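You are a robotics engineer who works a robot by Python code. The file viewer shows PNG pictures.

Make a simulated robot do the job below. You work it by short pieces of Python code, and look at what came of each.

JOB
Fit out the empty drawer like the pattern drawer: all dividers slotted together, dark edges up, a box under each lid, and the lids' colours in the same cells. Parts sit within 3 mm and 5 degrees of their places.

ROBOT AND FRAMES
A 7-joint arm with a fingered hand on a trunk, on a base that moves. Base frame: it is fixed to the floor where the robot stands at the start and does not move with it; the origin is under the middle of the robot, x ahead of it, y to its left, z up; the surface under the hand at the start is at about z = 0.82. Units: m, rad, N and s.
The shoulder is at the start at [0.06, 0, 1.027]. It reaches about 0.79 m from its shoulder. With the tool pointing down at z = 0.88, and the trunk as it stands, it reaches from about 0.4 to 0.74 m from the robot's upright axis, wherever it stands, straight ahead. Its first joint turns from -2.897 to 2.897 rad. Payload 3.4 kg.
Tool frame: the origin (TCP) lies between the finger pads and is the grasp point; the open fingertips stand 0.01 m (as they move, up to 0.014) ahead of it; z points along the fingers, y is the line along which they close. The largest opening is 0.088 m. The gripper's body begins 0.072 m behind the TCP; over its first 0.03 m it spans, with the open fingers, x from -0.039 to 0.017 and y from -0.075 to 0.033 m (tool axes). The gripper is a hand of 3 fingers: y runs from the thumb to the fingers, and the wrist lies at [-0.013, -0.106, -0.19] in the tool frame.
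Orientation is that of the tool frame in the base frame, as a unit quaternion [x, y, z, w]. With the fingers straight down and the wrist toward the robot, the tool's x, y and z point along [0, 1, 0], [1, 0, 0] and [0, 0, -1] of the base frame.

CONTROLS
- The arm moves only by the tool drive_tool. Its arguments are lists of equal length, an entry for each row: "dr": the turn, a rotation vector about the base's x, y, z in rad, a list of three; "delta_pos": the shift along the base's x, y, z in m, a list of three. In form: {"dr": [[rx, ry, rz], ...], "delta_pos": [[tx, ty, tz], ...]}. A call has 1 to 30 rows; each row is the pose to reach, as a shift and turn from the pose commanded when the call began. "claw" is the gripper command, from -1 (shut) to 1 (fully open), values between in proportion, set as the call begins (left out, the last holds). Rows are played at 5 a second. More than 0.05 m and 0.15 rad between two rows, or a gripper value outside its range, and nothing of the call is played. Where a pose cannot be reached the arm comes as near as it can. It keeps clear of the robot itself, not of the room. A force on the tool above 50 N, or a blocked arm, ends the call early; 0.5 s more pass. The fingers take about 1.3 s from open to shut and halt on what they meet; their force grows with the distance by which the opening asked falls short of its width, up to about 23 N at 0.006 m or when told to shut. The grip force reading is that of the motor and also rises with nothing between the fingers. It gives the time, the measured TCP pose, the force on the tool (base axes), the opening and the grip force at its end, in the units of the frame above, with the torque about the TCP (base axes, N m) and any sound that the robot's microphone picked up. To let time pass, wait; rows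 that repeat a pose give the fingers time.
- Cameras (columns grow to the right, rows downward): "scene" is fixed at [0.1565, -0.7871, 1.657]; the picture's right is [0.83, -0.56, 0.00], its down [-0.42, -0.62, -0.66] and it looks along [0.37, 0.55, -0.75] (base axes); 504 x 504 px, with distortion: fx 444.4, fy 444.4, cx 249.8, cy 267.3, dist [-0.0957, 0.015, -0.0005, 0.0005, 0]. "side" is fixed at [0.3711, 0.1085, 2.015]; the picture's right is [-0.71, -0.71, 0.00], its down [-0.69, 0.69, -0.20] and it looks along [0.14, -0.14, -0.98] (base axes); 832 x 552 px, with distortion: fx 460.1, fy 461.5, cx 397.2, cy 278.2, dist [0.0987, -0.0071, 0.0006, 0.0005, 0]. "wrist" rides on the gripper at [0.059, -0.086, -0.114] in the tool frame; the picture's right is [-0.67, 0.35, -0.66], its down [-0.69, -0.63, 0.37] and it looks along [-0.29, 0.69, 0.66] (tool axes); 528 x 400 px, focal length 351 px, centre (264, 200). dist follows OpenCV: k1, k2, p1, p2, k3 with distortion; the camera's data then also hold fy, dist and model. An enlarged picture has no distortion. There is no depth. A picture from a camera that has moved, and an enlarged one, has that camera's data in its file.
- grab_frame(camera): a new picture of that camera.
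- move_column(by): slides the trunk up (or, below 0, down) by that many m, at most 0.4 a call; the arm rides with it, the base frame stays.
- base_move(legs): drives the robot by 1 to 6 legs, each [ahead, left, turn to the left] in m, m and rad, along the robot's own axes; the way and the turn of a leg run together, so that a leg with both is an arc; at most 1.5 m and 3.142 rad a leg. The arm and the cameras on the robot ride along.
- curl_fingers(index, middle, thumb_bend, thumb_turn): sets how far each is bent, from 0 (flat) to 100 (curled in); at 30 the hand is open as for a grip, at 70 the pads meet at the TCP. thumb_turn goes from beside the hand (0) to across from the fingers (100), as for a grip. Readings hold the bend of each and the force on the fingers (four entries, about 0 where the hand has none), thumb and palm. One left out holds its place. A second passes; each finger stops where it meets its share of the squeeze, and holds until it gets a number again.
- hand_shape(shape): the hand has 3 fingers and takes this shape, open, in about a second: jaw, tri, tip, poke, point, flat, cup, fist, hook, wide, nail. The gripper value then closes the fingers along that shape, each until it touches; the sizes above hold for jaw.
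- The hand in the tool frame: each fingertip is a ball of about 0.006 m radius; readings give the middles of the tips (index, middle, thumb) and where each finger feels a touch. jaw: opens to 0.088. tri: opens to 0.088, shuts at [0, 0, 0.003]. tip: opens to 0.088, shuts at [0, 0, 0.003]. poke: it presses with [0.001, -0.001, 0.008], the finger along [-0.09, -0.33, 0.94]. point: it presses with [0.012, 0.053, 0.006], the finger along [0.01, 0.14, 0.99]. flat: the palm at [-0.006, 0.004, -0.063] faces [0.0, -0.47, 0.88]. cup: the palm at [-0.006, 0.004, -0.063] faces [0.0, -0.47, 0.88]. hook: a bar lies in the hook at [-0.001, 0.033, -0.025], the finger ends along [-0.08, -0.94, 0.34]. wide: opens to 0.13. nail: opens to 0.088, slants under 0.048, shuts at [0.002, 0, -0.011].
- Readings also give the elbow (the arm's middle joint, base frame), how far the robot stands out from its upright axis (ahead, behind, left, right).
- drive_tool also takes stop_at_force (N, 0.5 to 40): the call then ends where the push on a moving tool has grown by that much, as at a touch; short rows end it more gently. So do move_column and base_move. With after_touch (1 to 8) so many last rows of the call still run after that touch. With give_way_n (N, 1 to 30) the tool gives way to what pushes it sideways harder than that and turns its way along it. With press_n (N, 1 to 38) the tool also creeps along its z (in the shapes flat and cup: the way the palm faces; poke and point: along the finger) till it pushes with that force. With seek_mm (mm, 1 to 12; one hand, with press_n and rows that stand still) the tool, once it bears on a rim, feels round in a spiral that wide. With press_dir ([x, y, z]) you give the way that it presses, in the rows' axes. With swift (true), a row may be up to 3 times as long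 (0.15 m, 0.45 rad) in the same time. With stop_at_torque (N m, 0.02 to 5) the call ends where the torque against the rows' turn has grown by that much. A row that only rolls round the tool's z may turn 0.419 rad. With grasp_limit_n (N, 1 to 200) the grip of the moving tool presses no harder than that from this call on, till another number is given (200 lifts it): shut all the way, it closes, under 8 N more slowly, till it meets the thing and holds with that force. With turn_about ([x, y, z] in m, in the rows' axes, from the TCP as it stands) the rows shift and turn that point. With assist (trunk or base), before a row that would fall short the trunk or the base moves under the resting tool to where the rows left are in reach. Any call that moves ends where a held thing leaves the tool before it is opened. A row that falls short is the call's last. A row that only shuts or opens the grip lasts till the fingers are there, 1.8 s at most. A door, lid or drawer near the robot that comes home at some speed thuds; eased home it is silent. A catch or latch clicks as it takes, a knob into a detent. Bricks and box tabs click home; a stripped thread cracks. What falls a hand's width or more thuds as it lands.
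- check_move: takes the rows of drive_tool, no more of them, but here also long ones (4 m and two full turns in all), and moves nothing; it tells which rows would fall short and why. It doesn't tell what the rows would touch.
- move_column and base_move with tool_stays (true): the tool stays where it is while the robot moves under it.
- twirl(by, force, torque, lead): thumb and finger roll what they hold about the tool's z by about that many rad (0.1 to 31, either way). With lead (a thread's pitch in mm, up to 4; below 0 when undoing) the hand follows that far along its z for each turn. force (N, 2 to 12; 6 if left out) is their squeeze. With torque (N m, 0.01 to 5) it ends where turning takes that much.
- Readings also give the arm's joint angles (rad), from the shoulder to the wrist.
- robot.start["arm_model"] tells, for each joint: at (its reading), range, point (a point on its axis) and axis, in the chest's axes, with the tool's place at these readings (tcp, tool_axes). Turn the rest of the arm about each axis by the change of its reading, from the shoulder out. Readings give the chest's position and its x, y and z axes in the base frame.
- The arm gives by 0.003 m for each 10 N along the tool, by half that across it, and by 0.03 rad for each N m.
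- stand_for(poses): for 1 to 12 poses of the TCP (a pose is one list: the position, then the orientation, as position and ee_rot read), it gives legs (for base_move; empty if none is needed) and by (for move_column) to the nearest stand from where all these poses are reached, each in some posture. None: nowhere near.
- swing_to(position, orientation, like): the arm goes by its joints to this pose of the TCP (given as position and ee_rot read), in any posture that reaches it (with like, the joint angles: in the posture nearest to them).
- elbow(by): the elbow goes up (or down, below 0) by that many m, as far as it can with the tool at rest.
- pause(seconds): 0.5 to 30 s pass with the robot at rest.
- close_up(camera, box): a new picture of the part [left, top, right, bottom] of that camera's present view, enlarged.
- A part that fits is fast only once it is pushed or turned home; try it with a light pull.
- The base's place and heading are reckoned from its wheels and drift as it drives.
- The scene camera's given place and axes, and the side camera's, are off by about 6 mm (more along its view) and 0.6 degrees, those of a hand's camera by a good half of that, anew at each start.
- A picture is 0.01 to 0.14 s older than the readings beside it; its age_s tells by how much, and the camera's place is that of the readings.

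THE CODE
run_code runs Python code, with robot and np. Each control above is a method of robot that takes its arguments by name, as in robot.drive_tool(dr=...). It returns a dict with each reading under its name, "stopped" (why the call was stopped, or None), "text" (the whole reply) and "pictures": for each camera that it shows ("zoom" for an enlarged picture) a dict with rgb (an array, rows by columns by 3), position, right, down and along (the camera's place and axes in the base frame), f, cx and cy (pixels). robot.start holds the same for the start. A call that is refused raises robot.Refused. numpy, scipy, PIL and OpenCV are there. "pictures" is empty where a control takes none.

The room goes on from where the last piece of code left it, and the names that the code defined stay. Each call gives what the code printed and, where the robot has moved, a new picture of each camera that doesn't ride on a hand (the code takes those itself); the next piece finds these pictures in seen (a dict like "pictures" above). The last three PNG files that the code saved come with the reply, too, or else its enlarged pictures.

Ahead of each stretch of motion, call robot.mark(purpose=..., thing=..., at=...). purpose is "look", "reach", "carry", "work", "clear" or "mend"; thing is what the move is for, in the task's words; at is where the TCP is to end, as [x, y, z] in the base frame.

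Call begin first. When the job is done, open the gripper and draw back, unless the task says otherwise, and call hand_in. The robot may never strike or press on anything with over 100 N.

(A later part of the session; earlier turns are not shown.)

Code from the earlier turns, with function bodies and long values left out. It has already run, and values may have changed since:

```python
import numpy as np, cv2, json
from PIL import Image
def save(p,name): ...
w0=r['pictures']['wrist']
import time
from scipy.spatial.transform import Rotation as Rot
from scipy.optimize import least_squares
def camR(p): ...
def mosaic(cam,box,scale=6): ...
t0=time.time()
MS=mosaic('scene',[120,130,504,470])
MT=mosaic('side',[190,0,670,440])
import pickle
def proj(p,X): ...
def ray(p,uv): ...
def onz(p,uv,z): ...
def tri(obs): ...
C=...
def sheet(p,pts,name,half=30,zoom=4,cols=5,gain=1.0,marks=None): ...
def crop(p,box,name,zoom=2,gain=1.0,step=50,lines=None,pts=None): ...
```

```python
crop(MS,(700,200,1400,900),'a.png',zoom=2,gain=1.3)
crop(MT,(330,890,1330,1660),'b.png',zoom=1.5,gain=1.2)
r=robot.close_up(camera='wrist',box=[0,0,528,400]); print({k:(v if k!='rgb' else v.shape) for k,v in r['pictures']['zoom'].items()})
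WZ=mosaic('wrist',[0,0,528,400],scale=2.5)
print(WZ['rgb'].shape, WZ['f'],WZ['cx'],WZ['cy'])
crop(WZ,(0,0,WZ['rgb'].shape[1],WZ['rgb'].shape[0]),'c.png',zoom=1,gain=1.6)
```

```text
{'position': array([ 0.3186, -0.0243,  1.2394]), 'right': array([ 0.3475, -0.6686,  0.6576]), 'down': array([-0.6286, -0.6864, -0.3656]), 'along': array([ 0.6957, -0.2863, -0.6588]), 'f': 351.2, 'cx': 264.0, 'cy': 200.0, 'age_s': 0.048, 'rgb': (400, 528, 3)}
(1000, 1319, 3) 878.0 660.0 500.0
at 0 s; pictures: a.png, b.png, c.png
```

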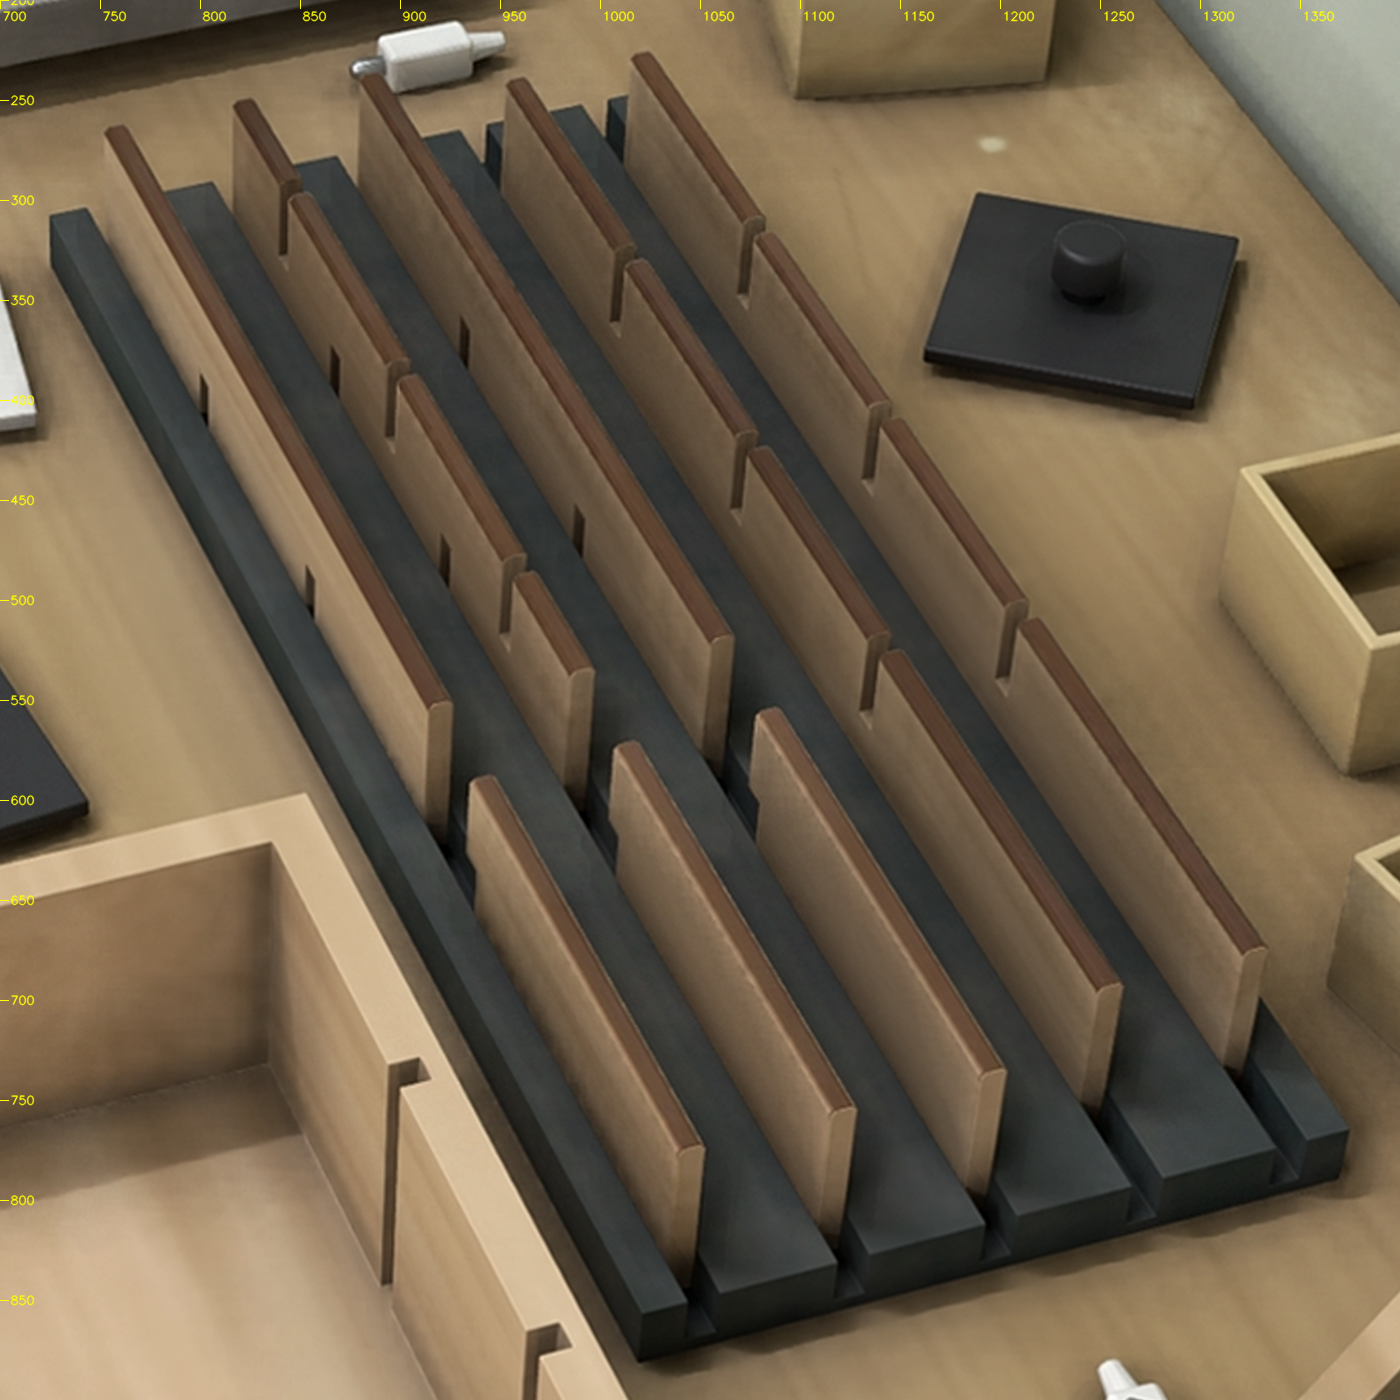

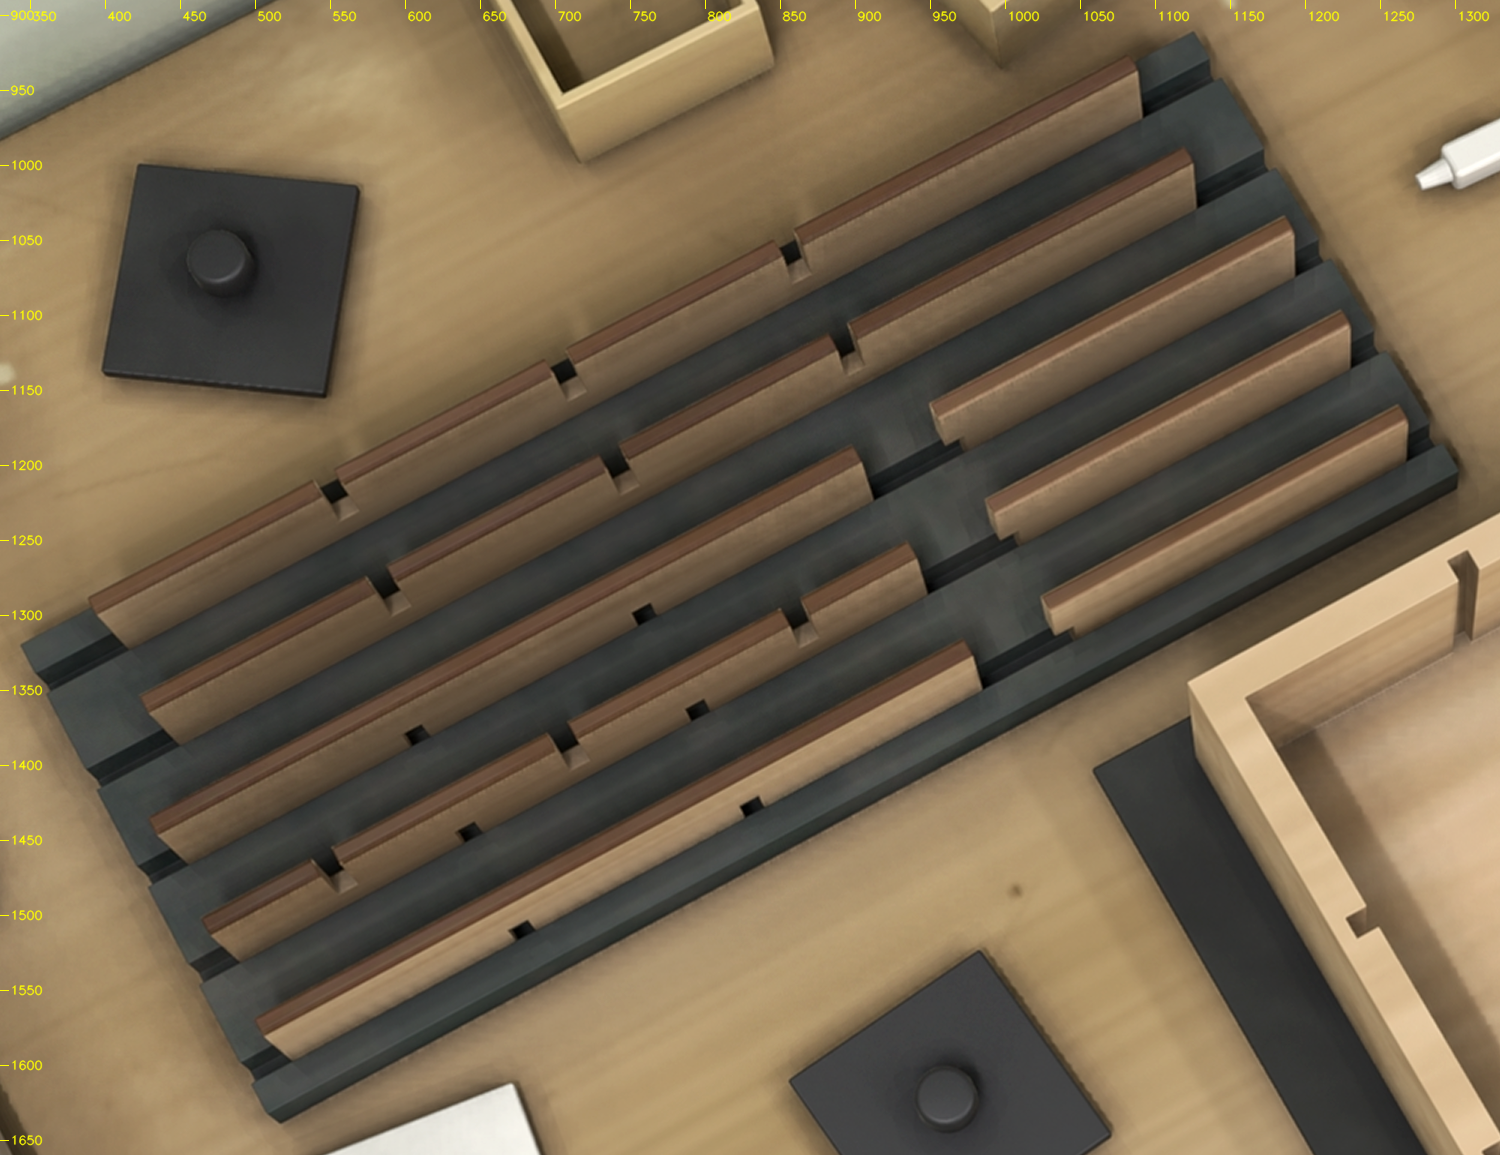

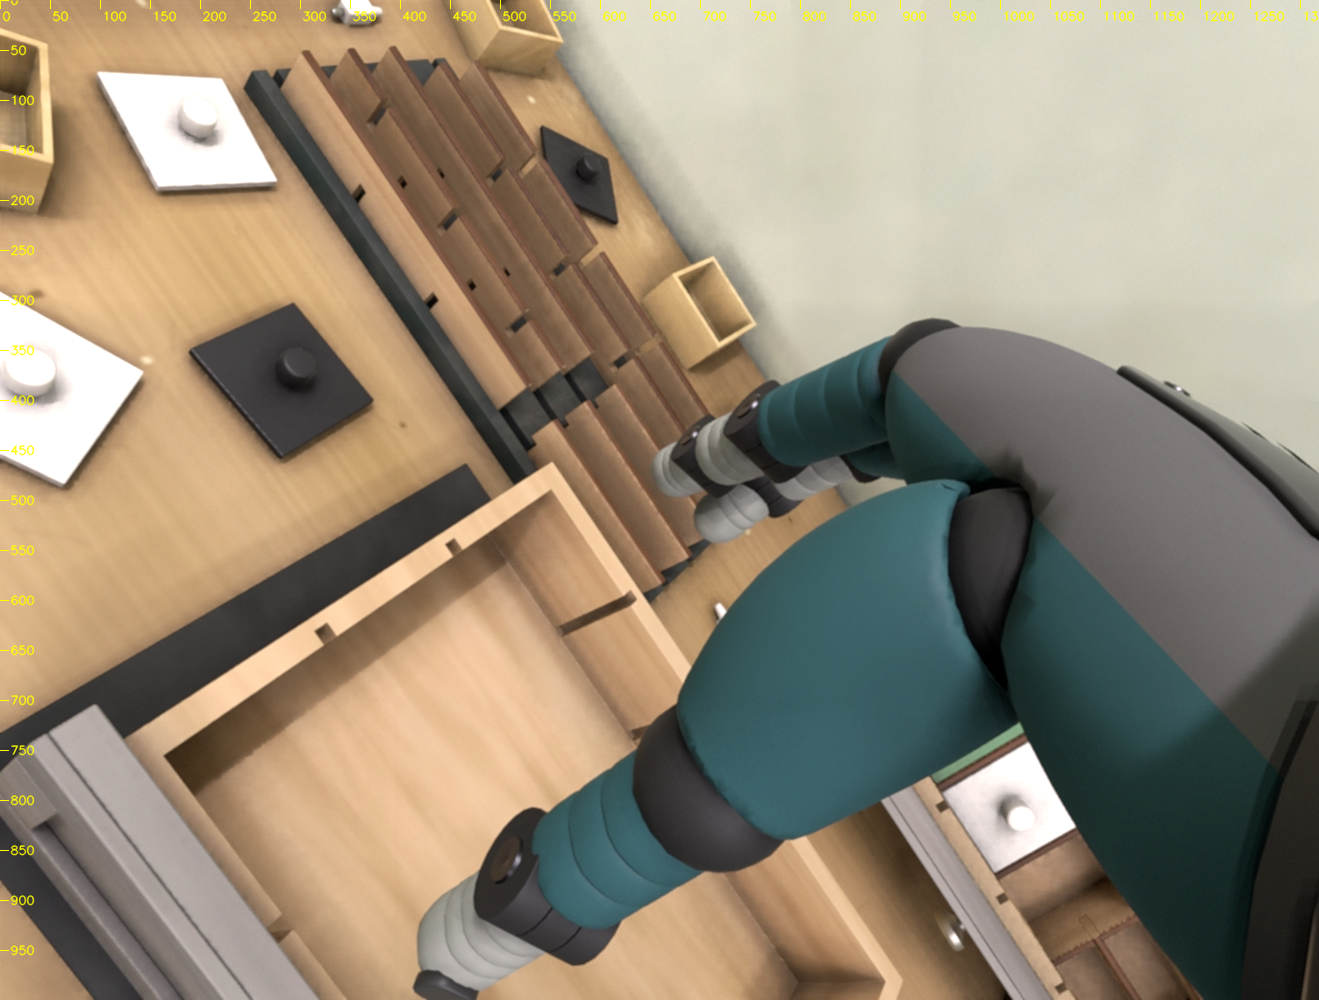

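```python
def Rz(a): c,s=np.cos(a),np.sin(a); return np.array([[c,-s,0],[s,c,0],[0,0,1.]])
P=dict(dx=0.48,dy=-0.25,dpsi=-0.265,Dx=0.215,Dy=0.34,wt=0.012,dzt=0.895,dzf=0.835,pitch=0.074,gw=0.007,gd=0.007,y1=0.10,zt=0.82,zmat=0.822,zpan=0.915)
for c in ('scene','side','wrist'):
    for i in range(6): P[f'{c}{i}']=0.
def D(P,x,y,z): return np.array([P['dx'],P['dy'],0])+Rz(P['dpsi'])@np.array([x,y,z])
def cor(p,P):
    """corrected camera"""
    c=p['cam']; t=np.array([P[f'{c}{i}'] for i in range(3)]); w=np.array([P[f'{c}{i}'] for i in range(3,6)])
    if 'R0' not in p: p['R0']=camR(p)
    R=p['R0']; q=dict(p); q['position']=np.asarray(p['position'])+R.T@t; q['R']=Rot.from_rotvec(w).as_matrix()@R
    return q
sc=lambda x,y:(200+x/1.2,560+y/1.2); sd=lambda x,y:(1040+x/1.2,920+y/1.2)
obs=[]
def ob(fn,s=None,t=None,w=None,sig=1.5):
    if s is not None: obs.append((MS,fn,np.array(s,float),sig))
    if t is not None: obs.append((MT,fn,np.array(t,float),sig))
    if w is not None: obs.append((WZ,fn,np.array(w,float),sig))
inn=lambda sx,sy,z='dzt':(lambda P:D(P,sx*P['Dx']/2,sy*P['Dy']/2,P[z]))
out=lambda sx,sy,z='dzt':(lambda P:D(P,sx*(P['Dx']/2+P['wt']),sy*(P['Dy']/2+P['wt']),P[z]))
ob(inn(-1,1),sc(136,222),sd(463,1065),(163,755)); ob(inn(1,1),sc(763,74),sd(145,522),(547,487)); ob(out(1,1),sc(783,44),sd(98,511),(553,463))
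ob(inn(1,-1),sc(1164,847),sd(957,82),(884,977)); ob(out(1,-1),sc(1221,868),sd(968,40),(902,980)); ob(inn(-1,-1),sc(402,1078),sd(1293,595))
ob(inn(1,1,'dzf'),sc(762,207)); ob(inn(1,-1,'dzf'),None,sd(920,155),(797,982)); ob(out(1,-1,'zmat'),sc(1194,1005))
gl=lambda k,s,sy:(lambda P:D(P,k*P['pitch']/2+s*P['gw']/2,sy*(P['Dy']/2+P['gd']),P['dzt']))
gb=lambda k,s,sx:(lambda P:D(P,sx*(P['Dx']/2+P['gd']),P['y1']-k*P['pitch']+s*P['gw']/2,P['dzt']))
ob(gl(-1,-1,1),sc(334,160),sd(343,901)); ob(gl(-1,1,1),sc(352,156),sd(334,885)); ob(gl(1,-1,1),sc(549,110),sd(234,714)); ob(gl(1,1,1),sc(567,106),sd(225,699))
for k,a,b,c,d in [(-2,(524,1064),(548,1057),(1260,510),(1251,495)),(-1,(659,1024),(682,1016),(1201,420),(1191,405)),(0,(791,984),(814,977),(1143,331),(1133,317)),(1,(921,945),(944,938),(1085,244),(1076,230)),(2,(1048,906),(1071,899),(1028,158),(1019,144))]:
    ob(gl(k,-1,-1),sc(*a),sd(*c)); ob(gl(k,1,-1),sc(*b),sd(*d))
for k,a,b,c,d in [(0,(852,203),(858,214),(306,413),(321,405)),(1,(936,362),(943,375),(491,313),(506,305)),(2,(1028,537),(1036,552),(673,214),(687,206))]:
    ob(gb(k,1,1),sc(*a),sd(*c)); ob(gb(k,-1,1),sc(*b),sd(*d))
for k,a,b in [(0,(160,375),(164,389)),(1,(214,550),(219,567)),(2,(274,744),(280,764))]:
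    ob(gb(k,1,-1),sc(*a)); ob(gb(k,-1,-1),sc(*b))
def free(name,s=None,t=None,w=None,z=None,sig=1.5):
    o=[(p,uv) for p,uv in ((MS,s),(MT,t),(WZ,w)) if uv is not None]
    X,_=tri(o); P[name+'x'],P[name+'y']=X[:2]
    if z is None: P[name+'z']=X[2]; z=name+'z'
    ob(lambda P:np.array([P[name+'x'],P[name+'y'],P[z]]),s,t,w,sig)
free('mFR',sc(309,1387),sd(1385,696),z='zmat'); free('mFL',sc(20,321),sd(412,1254),z='zmat'); free('mBL',None,sd(23,582),(467,464),z='zmat')
free('pRL',sc(74,138),sd(421,1127),(96,704),z='zpan'); free('pRR',sc(375,1135),sd(1394,575),z='zpan')
def blob(p,uv,r=12):
    u,v=int(round(uv[0])),int(round(uv[1])); a=p['rgb'][v-2*r:v+2*r+1,u-2*r:u+2*r+1].astype(float).mean(2)
    a=cv2.GaussianBlur(a,(0,0),1.5); bg=np.median(a); d=a-bg; c=d[r:3*r+1,r:3*r+1]
    s=1 if c.max()>-c.min() else -1; c=c*s; w=np.clip(c-0.5*c.max(),0,None); yy,xx=np.mgrid[-r:r+1,-r:r+1]
    return (u+(w*xx).sum()/w.sum(),v+(w*yy).sum()/w.sum())
for k in ['s1','s2','s3','s4','s5','s6','s7']:
    a,b=C[k]; free(k,blob(MS,np.array(a)*2),blob(MT,np.array(b)*2),z='zt')
free('s8',blob(MS,(1196,272)),blob(MT,(331,1138)),blob(WZ,(531,100),6),z='zt')
free('s9',None,blob(MT,(956,1777)),blob(WZ,(147,359),6),z='zt'); free('s10',None,blob(MT,(1008,1483)),blob(WZ,(403,425),6),z='zt')
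s2_=lambda x,y:(700+x/2,200+y/2); t2_=lambda x,y:(330+x/1.5,890+y/1.5)
P['zrk']=0.835; P['zlid']=0.824
free('rk1',s2_(50,215),t2_(272,1113),(247,86),z='zrk',sig=2); free('rk2',s2_(641,1312),t2_(1458,469),z='zrk',sig=2); free('rk3',s2_(1349,1131),t2_(1195,32),z='zrk',sig=2)
free('b2a',s2_(976,193),t2_(138,164),(541,126),z='zlid',sig=2); free('b2b',s2_(1239,238),t2_(359,186),(610,158),z='zlid',sig=2); free('b2c',s2_(1195,398),t2_(326,392),(618,221),z='zlid',sig=2); free('b2d',s2_(924,351),t2_(102,370),z='zlid',sig=2)
free('b1a',s2_(88,801),t2_(980,950),(373,399),z='zlid',sig=2); free('b1b',None,t2_(789,1080),(294,303),z='zlid',sig=2); free('b1c',sc(490,100),t2_(1111,1134),(281,455),z='zlid',sig=2)
def priors(P):
    r=[]
    for c,s in (('scene',1),('side',1),('wrist',0.6)):
        r+=[P[f'{c}0']/(0.004*s),P[f'{c}1']/(0.004*s),P[f'{c}2']/(0.008*s)]+[P[f'{c}{i}']/(0.007*s) for i in (3,4,5)]
    r.append((P['zt']-0.82)/0.004)
    return r
def solve(P,resid,keys=None,loss='soft_l1',verbose=True):
    keys=list(P.keys()) if keys is None else keys
    def f(x):
        Q=dict(P); Q.update(zip(keys,x)); return resid(Q)
    s=least_squares(f,[P[k] for k in keys],x_scale=0.001,loss=loss,f_scale=2.0,diff_step=None)
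    Q=dict(P); Q.update(zip(keys,s.x))
    try: sd_=np.sqrt(np.diag(np.linalg.pinv(s.jac.T@s.jac)))
    except Exception: sd_=np.zeros(len(keys))
    if verbose: print('cost',s.cost,'n',len(s.fun))
    return Q,dict(zip(keys,sd_))
def res_pts(P,obs=obs):
    cams={}; r=[]
    for p,fn,uv,sig in obs:
        if id(p) not in cams: cams[id(p)]=cor(p,P)
        r+=list((proj(cams[id(p)],fn(P))-uv)/sig)
    return r
P,SD=solve(P,lambda P:np.array(res_pts(P)+priors(P)))
for k in list(P)[:33]+['zrk','zlid']: print(k,round(P[k],4),round(SD[k],4))
rr=np.array(res_pts(P)).reshape(-1,2); print(np.sqrt((rr**2).mean()), [(i,obs[i][0]['cam'],rr[i].round(1)) for i in range(len(rr)) if np.abs(rr[i]).max()>1.5])
```

```text
cost 563.1783042395838 n 269
dx 0.4788 0.0026
dy -0.2489 0.0024
dpsi -0.2666 0.003
Dx 0.2217 0.0012
Dy 0.3377 0.0018
wt 0.0119 0.0003
dzt 0.8942 0.0028
dzf 0.8283 0.0031
pitch 0.076 0.0004
gw 0.0064 0.0002
gd 0.007 0.0002
y1 0.0962 0.0006
zt 0.8174 0.0032
zmat 0.8202 0.0031
zpan 0.9146 0.0028
scene0 -0.0005 0.003
scene1 -0.0002 0.0025
scene2 0.0024 0.0052
scene3 -0.0077 0.0013
scene4 -0.0046 0.0023
scene5 -0.0057 0.0024
side0 0.0017 0.0029
side1 0.0028 0.0029
side2 -0.0003 0.0054
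side3 0.0017 0.0022
side4 -0.0028 0.0023
side5 0.0046 0.003
wrist0 0.0016 0.0021
wrist1 -0.0008 0.002
wrist2 0.0005 0.003
wrist3 -0.001 0.0025
wrist4 0.0013 0.0029
wrist5 -0.0004 0.0023
zrk 0.8328 0.0032
zlid 0.8253 0.0032
7.4012229685276925 [(5, 'wrist', array([2. , 1.2])), (11, 'wrist', array([0.5, 1.7])), (101, 'wrist', array([ 1.8, -6.1])), (106, 'scene', array([1.2, 3.8])), (107, 'side', array([-3.8, 67.6])), (108, 'wrist', array([1.8, 3.1])), (109, 'scene', array([-5.7, 11.9])), (110, 'side', array([-49.8,  -2.9])), (111, 'wrist', array([-0.5,  9.6])), (112, 'scene', array([-1.4, -4.3])), (113, 'side', array([  4.6, -67.1])), (114, 'wrist', array([-1.3, -2.6])), (115, 'scene', array([ 10.6, -39.5])), (116, 'side', array([1.5, 3.3]))]
at 0 s; pictures: none, as the robot has not moved
```

```python
for i,uv in ((107,t2_(102,370)),(110,t2_(138,164)),(113,t2_(359,186)),(116,t2_(326,392))):
    obs[i]=(obs[i][0],obs[i][1],np.array(uv),obs[i][3])
obs.pop(101)
P,SD=solve(P,lambda P:np.array(res_pts(P)+priors(P)))
for k in list(P)[:33]+['zrk','zlid']: print(k,round(P[k],4),round(SD[k],4),end='; ')
rr=np.array(res_pts(P)).reshape(-1,2); print(np.sqrt((rr**2).mean()), [(i,obs[i][0]['cam'],rr[i].round(1)) for i in range(len(rr)) if np.abs(rr[i]).max()>1.5])
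cS,cT,cW=cor(MS,P),cor(MT,P),cor(WZ,P)
def loc(X): return Rz(-P['dpsi'])@(np.asarray(X)-[P['dx'],P['dy'],0])
E={'LA':(((642,55),(93,605)),((1255,947),(1132,64))),'LB':(((517,80),(144,700)),((1110,985),(1187,155))),
'C3':(((371,76),(153,823)),((722,637),(855,453))),'CN':(((245,102),(205,922)),((582,670),(909,550))),'C1':(((116,128),(260,1025)),((440,702),(964,647))),
'S3':(((768,710),(933,408)),((993,1068),(1287,222))),'S2':(((626,744),(989,504)),((844,1106),(1343,317))),'S1':(((483,778),(1044,600)),((692,1146),(1401,411)))}
for k,e in E.items():
    Xs=[tri([(cS,s2_(*a)),(cT,t2_(*b))]) for a,b in e]
    print(k,[ (X.round(4),loc(X).round(4),round(er[0]*1000,1)) for X,er in Xs],np.linalg.norm(Xs[0][0]-Xs[1][0]))
R0_=Rot.from_quat(robot.start['ee_rot']).as_matrix(); tips=np.array(robot.start['position'])+np.array(robot.start['fingertips'])@R0_.T
crop(cS,(0,130,450,430),'a.png',zoom=3,gain=1.5,pts=tips)
crop(cT,(1380,1480,1760,1860),'b.png',zoom=3,gain=1.2,pts=tips)
crop(cW,(380,380,900,1000),'c.png',zoom=2,gain=1.5,pts=tips)
```

```text
cost 20.9094130010019 n 267
dx 0.4789 0.0026; dy -0.2493 0.0024; dpsi -0.2668 0.003; Dx 0.2217 0.0012; Dy 0.3377 0.0018; wt 0.0119 0.0003; dzt 0.8946 0.0028; dzf 0.8288 0.0031; pitch 0.076 0.0004; gw 0.0064 0.0002; gd 0.007 0.0002; y1 0.0962 0.0006; zt 0.8178 0.0031; zmat 0.8206 0.0031; zpan 0.9149 0.0028; scene0 -0.0007 0.003; scene1 -0.0001 0.0025; scene2 0.0019 0.0052; scene3 -0.0078 0.0012; scene4 -0.0051 0.0023; scene5 -0.0056 0.0024; side0 0.0011 0.0027; side1 0.0022 0.0029; side2 -0.0003 0.0054; side3 0.0017 0.0021; side4 -0.0035 0.0021; side5 0.0043 0.0029; wrist0 0.0014 0.0021; wrist1 -0.0006 0.002; wrist2 0.0006 0.0029; wrist3 -0.0014 0.0024; wrist4 0.0002 0.0028; wrist5 0.0007 0.0023; zrk 0.8341 0.0031; zlid 0.8253 0.0031; 0.4030491160492945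 [(5, 'wrist', array([2.3, 1.2])), (11, 'wrist', array([0.4, 2.1]))]
LA [(array([0.8921, 0.0959, 0.8664]), array([0.3076, 0.442 , 0.8664]), np.float64(0.1)), (array([ 0.8013, -0.2357,  0.8664]), array([0.3074, 0.0981, 0.8664]), np.float64(0.4))] 0.3438211355038642
LB [(array([0.8596, 0.1046, 0.8668]), array([0.274 , 0.4418, 0.8668]), np.float64(0.5)), (array([ 0.7688, -0.2269,  0.8662]), array([0.2737, 0.098 , 0.8662]), np.float64(0.1))] 0.34375843689890206
C3 [(array([0.8305, 0.1272, 0.8665]), array([0.2399, 0.4559, 0.8665]), np.float64(0.4)), (array([ 0.7702, -0.0926,  0.8665]), array([0.2397, 0.228 , 0.8665]), np.float64(0.1))] 0.2278762093815001
CN [(array([0.7981, 0.1361, 0.8664]), array([0.2064, 0.4559, 0.8664]), np.float64(0.5)), (array([ 0.7378, -0.0833,  0.866 ]), array([0.206 , 0.2284, 0.866 ]), np.float64(0.1))] 0.22759132011659972
C1 [(array([0.7649, 0.145 , 0.8666]), array([0.1719, 0.4558, 0.8666]), np.float64(0.2)), (array([ 0.7051, -0.0742,  0.8662]), array([0.1721, 0.2285, 0.8662]), np.float64(0.1))] 0.2272300231493966
S3 [(array([ 0.7637, -0.1181,  0.8668]), array([0.2402, 0.2016, 0.8668]), np.float64(0.5)), (array([ 0.7321, -0.2326,  0.8671]), array([0.2399, 0.0829, 0.8671]), np.float64(0.2))] 0.11873782916062953
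S2 [(array([ 0.7308, -0.1093,  0.8668]), array([0.2061, 0.2015, 0.8668]), np.float64(0.5)), (array([ 0.6996, -0.2235,  0.8668]), array([0.2061, 0.0831, 0.8668]), np.float64(0.0))] 0.11840137224798804
S1 [(array([ 0.6984, -0.1003,  0.8667]), array([0.1725, 0.2016, 0.8667]), np.float64(0.6)), (array([ 0.6668, -0.2148,  0.8669]), array([0.1722, 0.0828, 0.8669]), np.float64(0.2))] 0.1188590070192258
at 0 s; pictures: a.png, b.png, c.png
```

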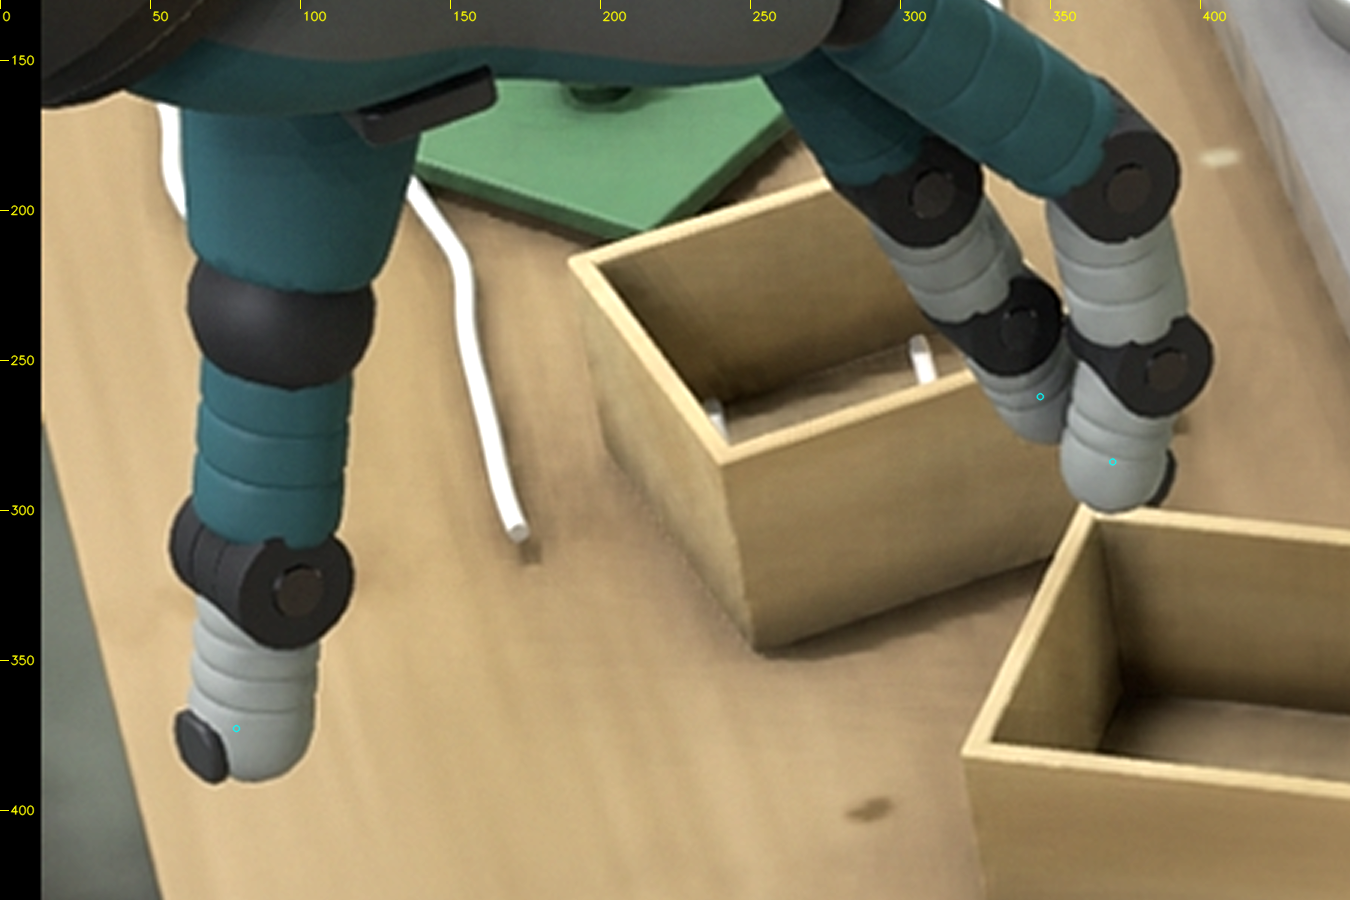

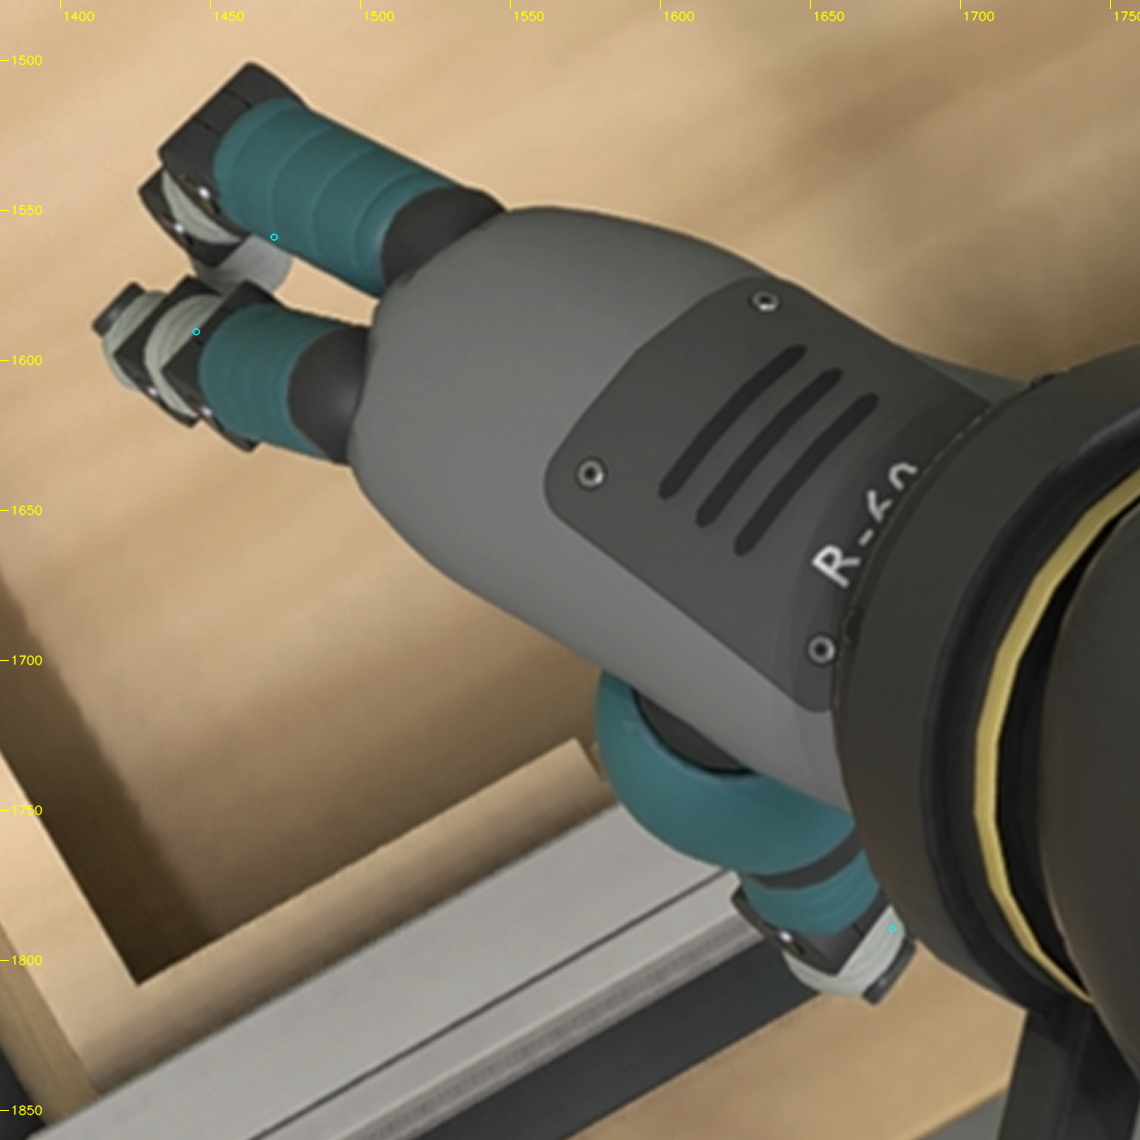

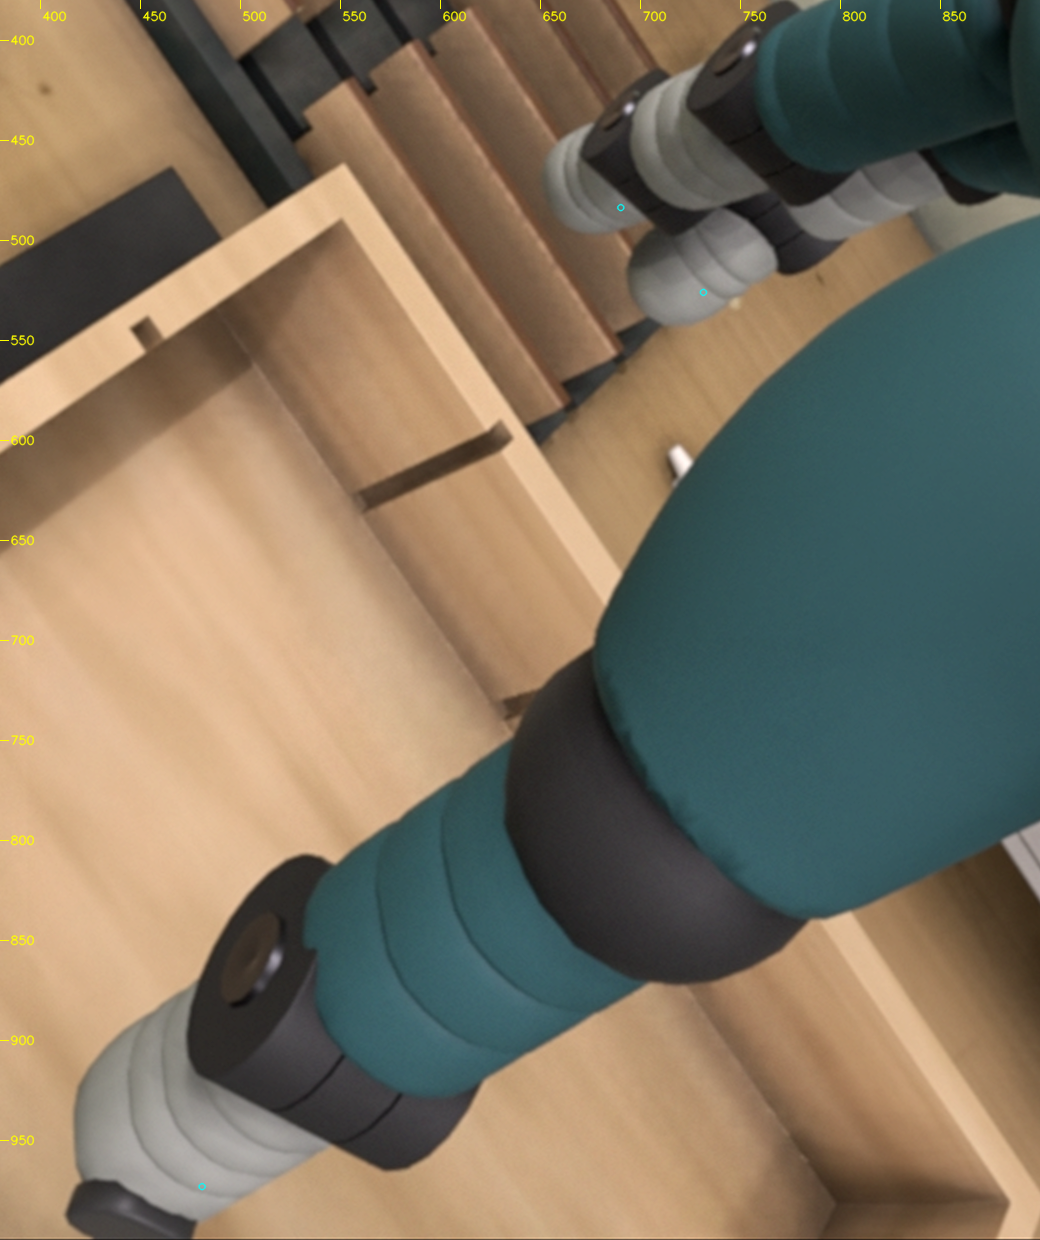

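```python
for i,(s,t,w) in enumerate([((350.7,260.7),(1432.7,1594),(677.5,470.5)),((371,283.3),(1458.7,1561),(720.5,516)),((84,369.7),(1661.7,1791),(466,940))]):
    ob((lambda X:(lambda P:X))(tips[i].copy()),s,t,w,sig=3 if i<2 else 5)
P,SD=solve(P,lambda P:np.array(res_pts(P)+priors(P)))
for k in list(P)[:33]+['zrk','zlid']: print(k,round(P[k],4),round(SD[k],4),end='; ')
rr=np.array(res_pts(P)).reshape(-1,2); print(rr[-9:])
cS,cT,cW=cor(MS,P),cor(MT,P),cor(WZ,P)
RS=mosaic('scene',[0,60,230,504],scale=2.5); RT=mosaic('side',[0,250,832,552],scale=2)
crop(RS,(0,0,RS['rgb'].shape[1],RS['rgb'].shape[0]),'a.png',zoom=1,gain=1.8)
crop(RT,(0,0,RT['rgb'].shape[1],RT['rgb'].shape[0]),'b.png',zoom=1,gain=1.6)
```

```text
cost 24.329157856562958 n 285
dx 0.4765 0.0008; dy -0.2526 0.001; dpsi -0.2666 0.0027; Dx 0.222 0.001; Dy 0.3381 0.0015; wt 0.0119 0.0003; dzt 0.8966 0.0014; dzf 0.8308 0.0018; pitch 0.0761 0.0004; gw 0.0064 0.0002; gd 0.007 0.0002; y1 0.0963 0.0005; zt 0.8197 0.0018; zmat 0.8226 0.0018; zpan 0.917 0.0014; scene0 -0.0006 0.0023; scene1 0.0014 0.0015; scene2 -0.0034 0.004; scene3 -0.0077 0.0012; scene4 -0.0049 0.0021; scene5 -0.0056 0.0022; side0 0.0045 0.002; side1 0.0015 0.0019; side2 -0.0033 0.004; side3 0.0016 0.0019; side4 -0.0038 0.002; side5 0.0045 0.0027; wrist0 0.0037 0.0006; wrist1 0.002 0.0006; wrist2 -0.002 0.0009; wrist3 -0.0011 0.0022; wrist4 -0.0004 0.0021; wrist5 0.0012 0.0021; zrk 0.836 0.0019; zlid 0.8272 0.0019; [[-0.3748  0.0873]
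 [ 0.1801 -0.3321]
 [ 0.2578  0.2639]
 [ 0.864  -0.2403]
 [ 0.1446  0.1829]
 [-0.3788 -0.8377]
 [-0.1145  0.2336]
 [ 0.5314  0.0711]
 [ 0.1297  0.6516]]
at 0 s; pictures: a.png, b.png
```

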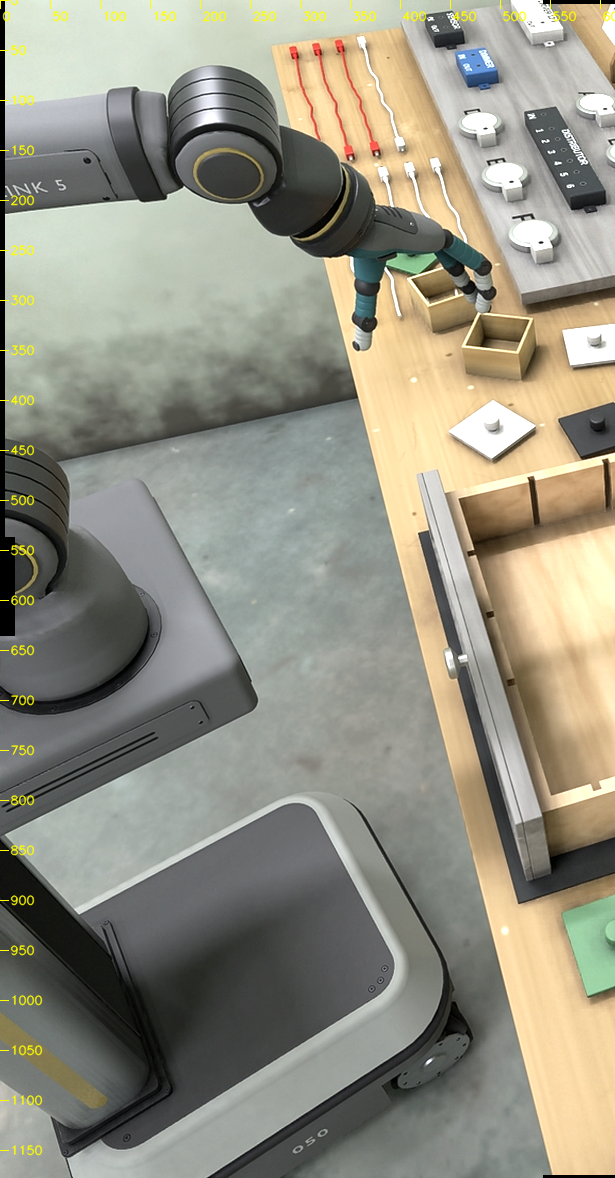

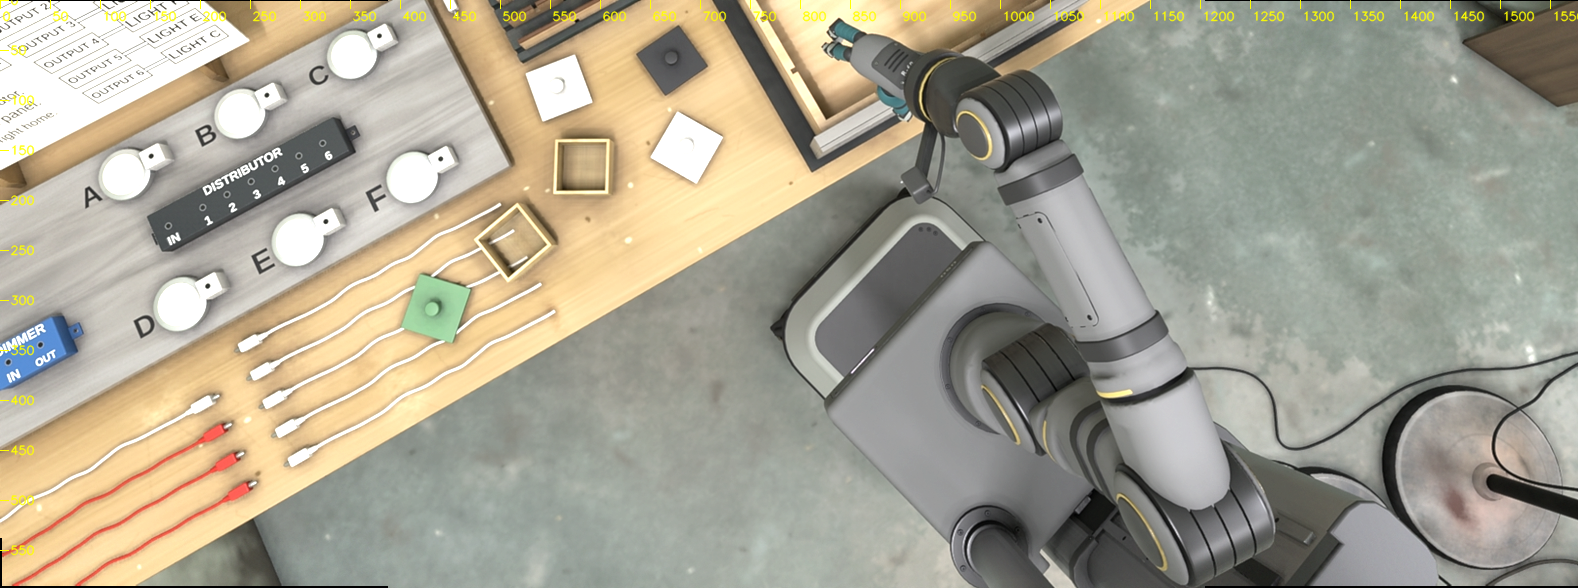

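```python
cRS,cRT=cor(RS,P),cor(RT,P)
print('plat FL',tri([(cRS,(140,479)),(cRT,(828,403))]),'FR',tri([(cRS,(250,690)),(cRT,(978,241))]))
print('edge',[loc(onz(cRT,uv,0.82)) for uv in ((251,519),(1144,0))],[loc(onz(cRS,uv,0.82)) for uv in ((272,44),(551,1170))])
print('robot',loc([0,0,0]))
print('wall',[loc(onz(cT,uv,0.82)) for uv in ((4,1142),(1310,484))],'corner',loc(onz(cT,(2748,1244),0.82)))
from scipy.ndimage import map_coordinates
def edgepts(c,a,b,w=5,n=None,trim=0.12,minG=2.0,sign=0):
    """find image edge points near the projected segment a-b"""
    q=proj(c,np.array([a,b])); L=np.linalg.norm(q[1]-q[0])
    if L<3: return np.zeros((0,2))
    t=(q[1]-q[0])/L; nn=np.array([-t[1],t[0]])
    if n is None: n=int(np.clip(L/14,2,12))
    H,W=c['rgb'].shape[:2]; seg=(1-2*trim)*L/n
    ss=np.arange(-w-2,w+2.01,0.25); out=[]
    for i in range(n):
        m=q[0]+t*(trim*L+(i+0.5)*seg)
        if not(w+4<m[0]<W-w-4 and w+4<m[1]<H-w-4): continue
        tt=np.linspace(-seg/2,seg/2,max(3,int(min(seg,40))))
        G=m+ss[:,None,None]*nn+tt[None,:,None]*t
        x0,y0=np.floor(G.reshape(-1,2).min(0)).astype(int)-3; x1,y1=np.ceil(G.reshape(-1,2).max(0)).astype(int)+3
        x0=max(x0,0);y0=max(y0,0)
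        sub=c['rgb'][y0:y1,x0:x1].astype(float)
        pr=np.stack([map_coordinates(sub[...,k],[G[...,1]-0.5-y0,G[...,0]-0.5-x0],order=1,mode='nearest').mean(1) for k in range(3)],1)
        from scipy.ndimage import gaussian_filter1d
        g3=gaussian_filter1d(pr,3,axis=0,order=1)*4
        g=np.linalg.norm(g3,axis=1)/np.sqrt(3)
        if sign: g=g*(np.sign(g3.sum(1))==sign)
        g2=g.copy(); g2[:8]=0; g2[-8:]=0; j=int(np.argmax(g2))
        if g[j]<minG or j<=8 or j>=len(g)-9: continue
        d=0.5*(g[j-1]-g[j+1])/(g[j-1]-2*g[j]+g[j+1]-1e-9)
        out.append(m+(ss[j]+0.25*d)*nn)
    return np.array(out).reshape(-1,2)
def linres(c,a,b,pts):
    q=proj(c,np.array([a,b])); t=q[1]-q[0]; t/=np.linalg.norm(t); return (pts-q[0])@np.array([-t[1],t[0]])
def fitmodel(model,Q,cams,keys=None,ws=(8,4,2.5),prior=None,verbose=True,sig=0.5):
    """model(Q,cam)->list of (a,b); cams corrected"""
    for w in ws:
        data=[]
        for ci,c in enumerate(cams):
            for ei,e in enumerate(model(Q,c)):
                if e is None: continue
                pts=edgepts(c,e[0],e[1],w=w,sign=(e[2] if len(e)>2 else 0))
                if len(pts): data.append((ci,ei,pts))
        Q0=dict(Q)
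        def resid(Q):
            ms=[model(Q,c) for c in cams]
            r=[linres(cams[ci],ms[ci][ei][0],ms[ci][ei][1],pts)/sig for ci,ei,pts in data if ms[ci][ei] is not None]
            if prior: r.append(np.array(prior(Q)))
            return np.concatenate(r)
        Q,S=solve(Q,resid,keys,loss='cauchy',verbose=False)
    r=resid(Q)
    if verbose: print('n',len(r),'med',np.round(np.median(np.abs(r))*sig,2),'inl',np.round((np.abs(r)<2).mean(),2),{k:(round(Q[k],4),round(S[k],4)) for k in (keys or Q)})
    return Q
def sq(x,y,a,h,z,hy=None):
    hy=h if hy is None else hy
    c=np.array([[h,hy,0],[-h,hy,0],[-h,-hy,0],[h,-hy,0]])@Rz(a).T+[x,y,z]; return c
def ring(c): return [(c[i],c[(i+1)%4]) for i in range(4)]
def boxmodel(Q,c): return ring(sq(Q['x'],Q['y'],Q['a'],Q['ho'],Q['z']))+ring(sq(Q['x'],Q['y'],Q['a'],Q['hi'],Q['z']))
def lidmodel(Q,c): return ring(sq(Q['x'],Q['y'],Q['a'],Q['h'],Q['z']))
def init_sq(corners,z):
    X=np.array([onz(cT,np.array(uv)*2.,z) for uv in corners]); c=X.mean(0); d=X-c
    a=np.angle(np.sum(np.exp(4j*(np.arctan2(d[:,1],d[:,0])-np.pi/4))))/4
    return dict(x=c[0],y=c[1],a=a,z=z),np.linalg.norm(d[:,:2],axis=1).mean()/np.sqrt(2)
BX0={'R':[(1062,518),(1095,458),(1161,493),(1128,553)],'N1':[(307,932),(388,932),(386,1015),(304,1013)],'N2':[(186,1084),(252,1029),(303,1089),(237,1145)],
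'F1':[(45,561),(121,542),(137,610),(61,629)],'F2':[(318,421),(386,387),(417,446),(348,481)],'F3':[(449,400),(505,353),(554,402),(497,450)]}
BX={}
for k,cs in BX0.items():
    Q,h=init_sq(cs,0.860); Q.update(ho=h,hi=h-0.003); print(k,round(h,4),end=' '); BX[k]=fitmodel(boxmodel,Q,[cS,cT],ws=(3,2.5,2))
LD0={'G1':[(1058,648),(1121,611),(1162,669),(1099,707)],'W1':[(491,891),(558,930),(518,998),(451,959)],'W2':[(262,830),(336,807),(362,877),(288,905)],
'B1':[(429,805),(492,761),(535,823),(472,866)],'B2':[(211,499),(285,507),(274,576),(199,568)],'G2':[(106,1133),(181,1153),(152,1238),(76,1216)]}
LD={}
for k,cs in LD0.items():
    Q,h=init_sq(cs,0.8272); Q.update(h=h); print(k,round(h,4),end=' '); LD[k]=fitmodel(lidmodel,Q,[cS,cT],ws=(4,2.5,2))
```

```text
plat FL (array([0.1738, 0.1764, 0.8655]), [np.float64(0.0034364001245404782), np.float64(0.0034364001245404323)]) FR (array([ 0.1709, -0.0978,  0.8197]), [np.float64(0.00037546114386967334), np.float64(0.0003754611438697264)])
edge [array([-0.1801,  1.005 ,  0.82  ]), array([-0.1762, -0.2966,  0.82  ])] [array([-0.1768,  1.4255,  0.82  ]), array([-0.18  , -0.3994,  0.82  ])]
robot [-0.5262  0.1181  0.    ]
wall [array([0.4821, 0.5701, 0.82  ]), array([ 0.4793, -0.119 ,  0.82  ])] corner [-0.1792 -0.4982  0.82  ]
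R 0.0333 n 169 med 0.27 inl 0.99 {'x': (np.float64(0.4154), np.float64(0.0)), 'y': (np.float64(-0.5781), np.float64(0.0)), 'a': (np.float64(0.2598), np.float64(0.0012)), 'z': (np.float64(0.8595), np.float64(0.0001)), 'ho': (np.float64(0.034), np.float64(0.0)), 'hi': (np.float64(0.0305), np.float64(0.0))}
N1 0.0341 n 140 med 0.16 inl 1.0 {'x': (np.float64(0.5911), np.float64(0.0)), 'y': (np.float64(0.1935), np.float64(0.0)), 'a': (np.float64(-0.7754), np.float64(0.0015)), 'z': (np.float64(0.8592), np.float64(0.0001)), 'ho': (np.float64(0.0341), np.float64(0.0)), 'hi': (np.float64(0.0305), np.float64(0.0))}
N2 0.0336 n 134 med 0.11 inl 0.96 {'x': (np.float64(0.5823), np.float64(0.0)), 'y': (np.float64(0.3171), np.float64(0.0)), 'a': (np.float64(-0.0683), np.float64(0.0015)), 'z': (np.float64(0.859), np.float64(0.0001)), 'ho': (np.float64(0.0341), np.float64(0.0)), 'hi': (np.float64(0.0305), np.float64(0.0))}
F1 0.0336 n 129 med 0.08 inl 1.0 {'x': (np.float64(1.0018), np.float64(0.0001)), 'y': (np.float64(0.1221), np.float64(0.0)), 'a': (np.float64(-0.48), np.float64(0.0016)), 'z': (np.float64(0.8591), np.float64(0.0001)), 'ho': (np.float64(0.0342), np.float64(0.0)), 'hi': (np.float64(0.0305), np.float64(0.0))}
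F2 0.0338 n 137 med 0.13 inl 1.0 {'x': (np.float64(0.9365), np.float64(0.0001)), 'y': (np.float64(-0.151), np.float64(0.0)), 'a': (np.float64(-0.2764), np.float64(0.0016)), 'z': (np.float64(0.859), np.float64(0.0001)), 'ho': (np.float64(0.0342), np.float64(0.0)), 'hi': (np.float64(0.0304), np.float64(0.0))}
F3 0.0339 n 140 med 0.18 inl 1.0 {'x': (np.float64(0.8754), np.float64(0.0)), 'y': (np.float64(-0.2595), np.float64(0.0)), 'a': (np.float64(-0.0719), np.float64(0.0016)), 'z': (np.float64(0.8591), np.float64(0.0001)), 'ho': (np.float64(0.0342), np.float64(0.0)), 'hi': (np.float64(0.0305), np.float64(0.0))}
G1 0.0334 n 88 med 0.3 inl 1.0 {'x': (np.float64(0.3193), np.float64(0.0)), 'y': (np.float64(-0.4837), np.float64(0.0)), 'a': (np.float64(-0.2484), np.float64(0.0015)), 'z': (np.float64(0.8272), np.float64(0.0001)), 'h': (np.float64(0.0339), np.float64(0.0))}
W1 0.0338 n 78 med 0.1 inl 1.0 {'x': (np.float64(0.5192), np.float64(0.0)), 'y': (np.float64(0.0828), np.float64(0.0)), 'a': (np.float64(0.2747), np.float64(0.0019)), 'z': (np.float64(0.8272), np.float64(0.0001)), 'h': (np.float64(0.0342), np.float64(0.0))}
W2 0.0342 n 72 med 0.12 inl 1.0 {'x': (np.float64(0.6936), np.float64(0.0001)), 'y': (np.float64(0.1474), np.float64(0.0001)), 'a': (np.float64(-0.4002), np.float64(0.002)), 'z': (np.float64(0.8274), np.float64(0.0001)), 'h': (np.float64(0.0342), np.float64(0.0))}
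B1 0.0337 n 78 med 0.56 inl 0.86 {'x': (np.float64(0.6156), np.float64(0.0001)), 'y': (np.float64(0.0161), np.float64(0.0001)), 'a': (np.float64(-0.1629), np.float64(0.0027)), 'z': (np.float64(0.8274), np.float64(0.0001)), 'h': (np.float64(0.0348), np.float64(0.0))}
B2 0.0342 n 62 med 0.19 inl 0.94 {'x': (np.float64(0.9568), np.float64(0.0001)), 'y': (np.float64(-0.0062), np.float64(0.0001)), 'a': (np.float64(0.684), np.float64(0.0024)), 'z': (np.float64(0.8274), np.float64(0.0002)), 'h': (np.float64(0.0348), np.float64(0.0))}
G2 0.0342 n 57 med 0.09 inl 0.96 {'x': (np.float64(0.5953), np.float64(0.0001)), 'y': (np.float64(0.4446), np.float64(0.0001)), 'a': (np.float64(0.5054), np.float64(0.0022)), 'z': (np.float64(0.827), np.float64(0.0001)), 'h': (np.float64(0.0339), np.float64(0.0))}
at 0 s; pictures: none, as the robot has not moved
```

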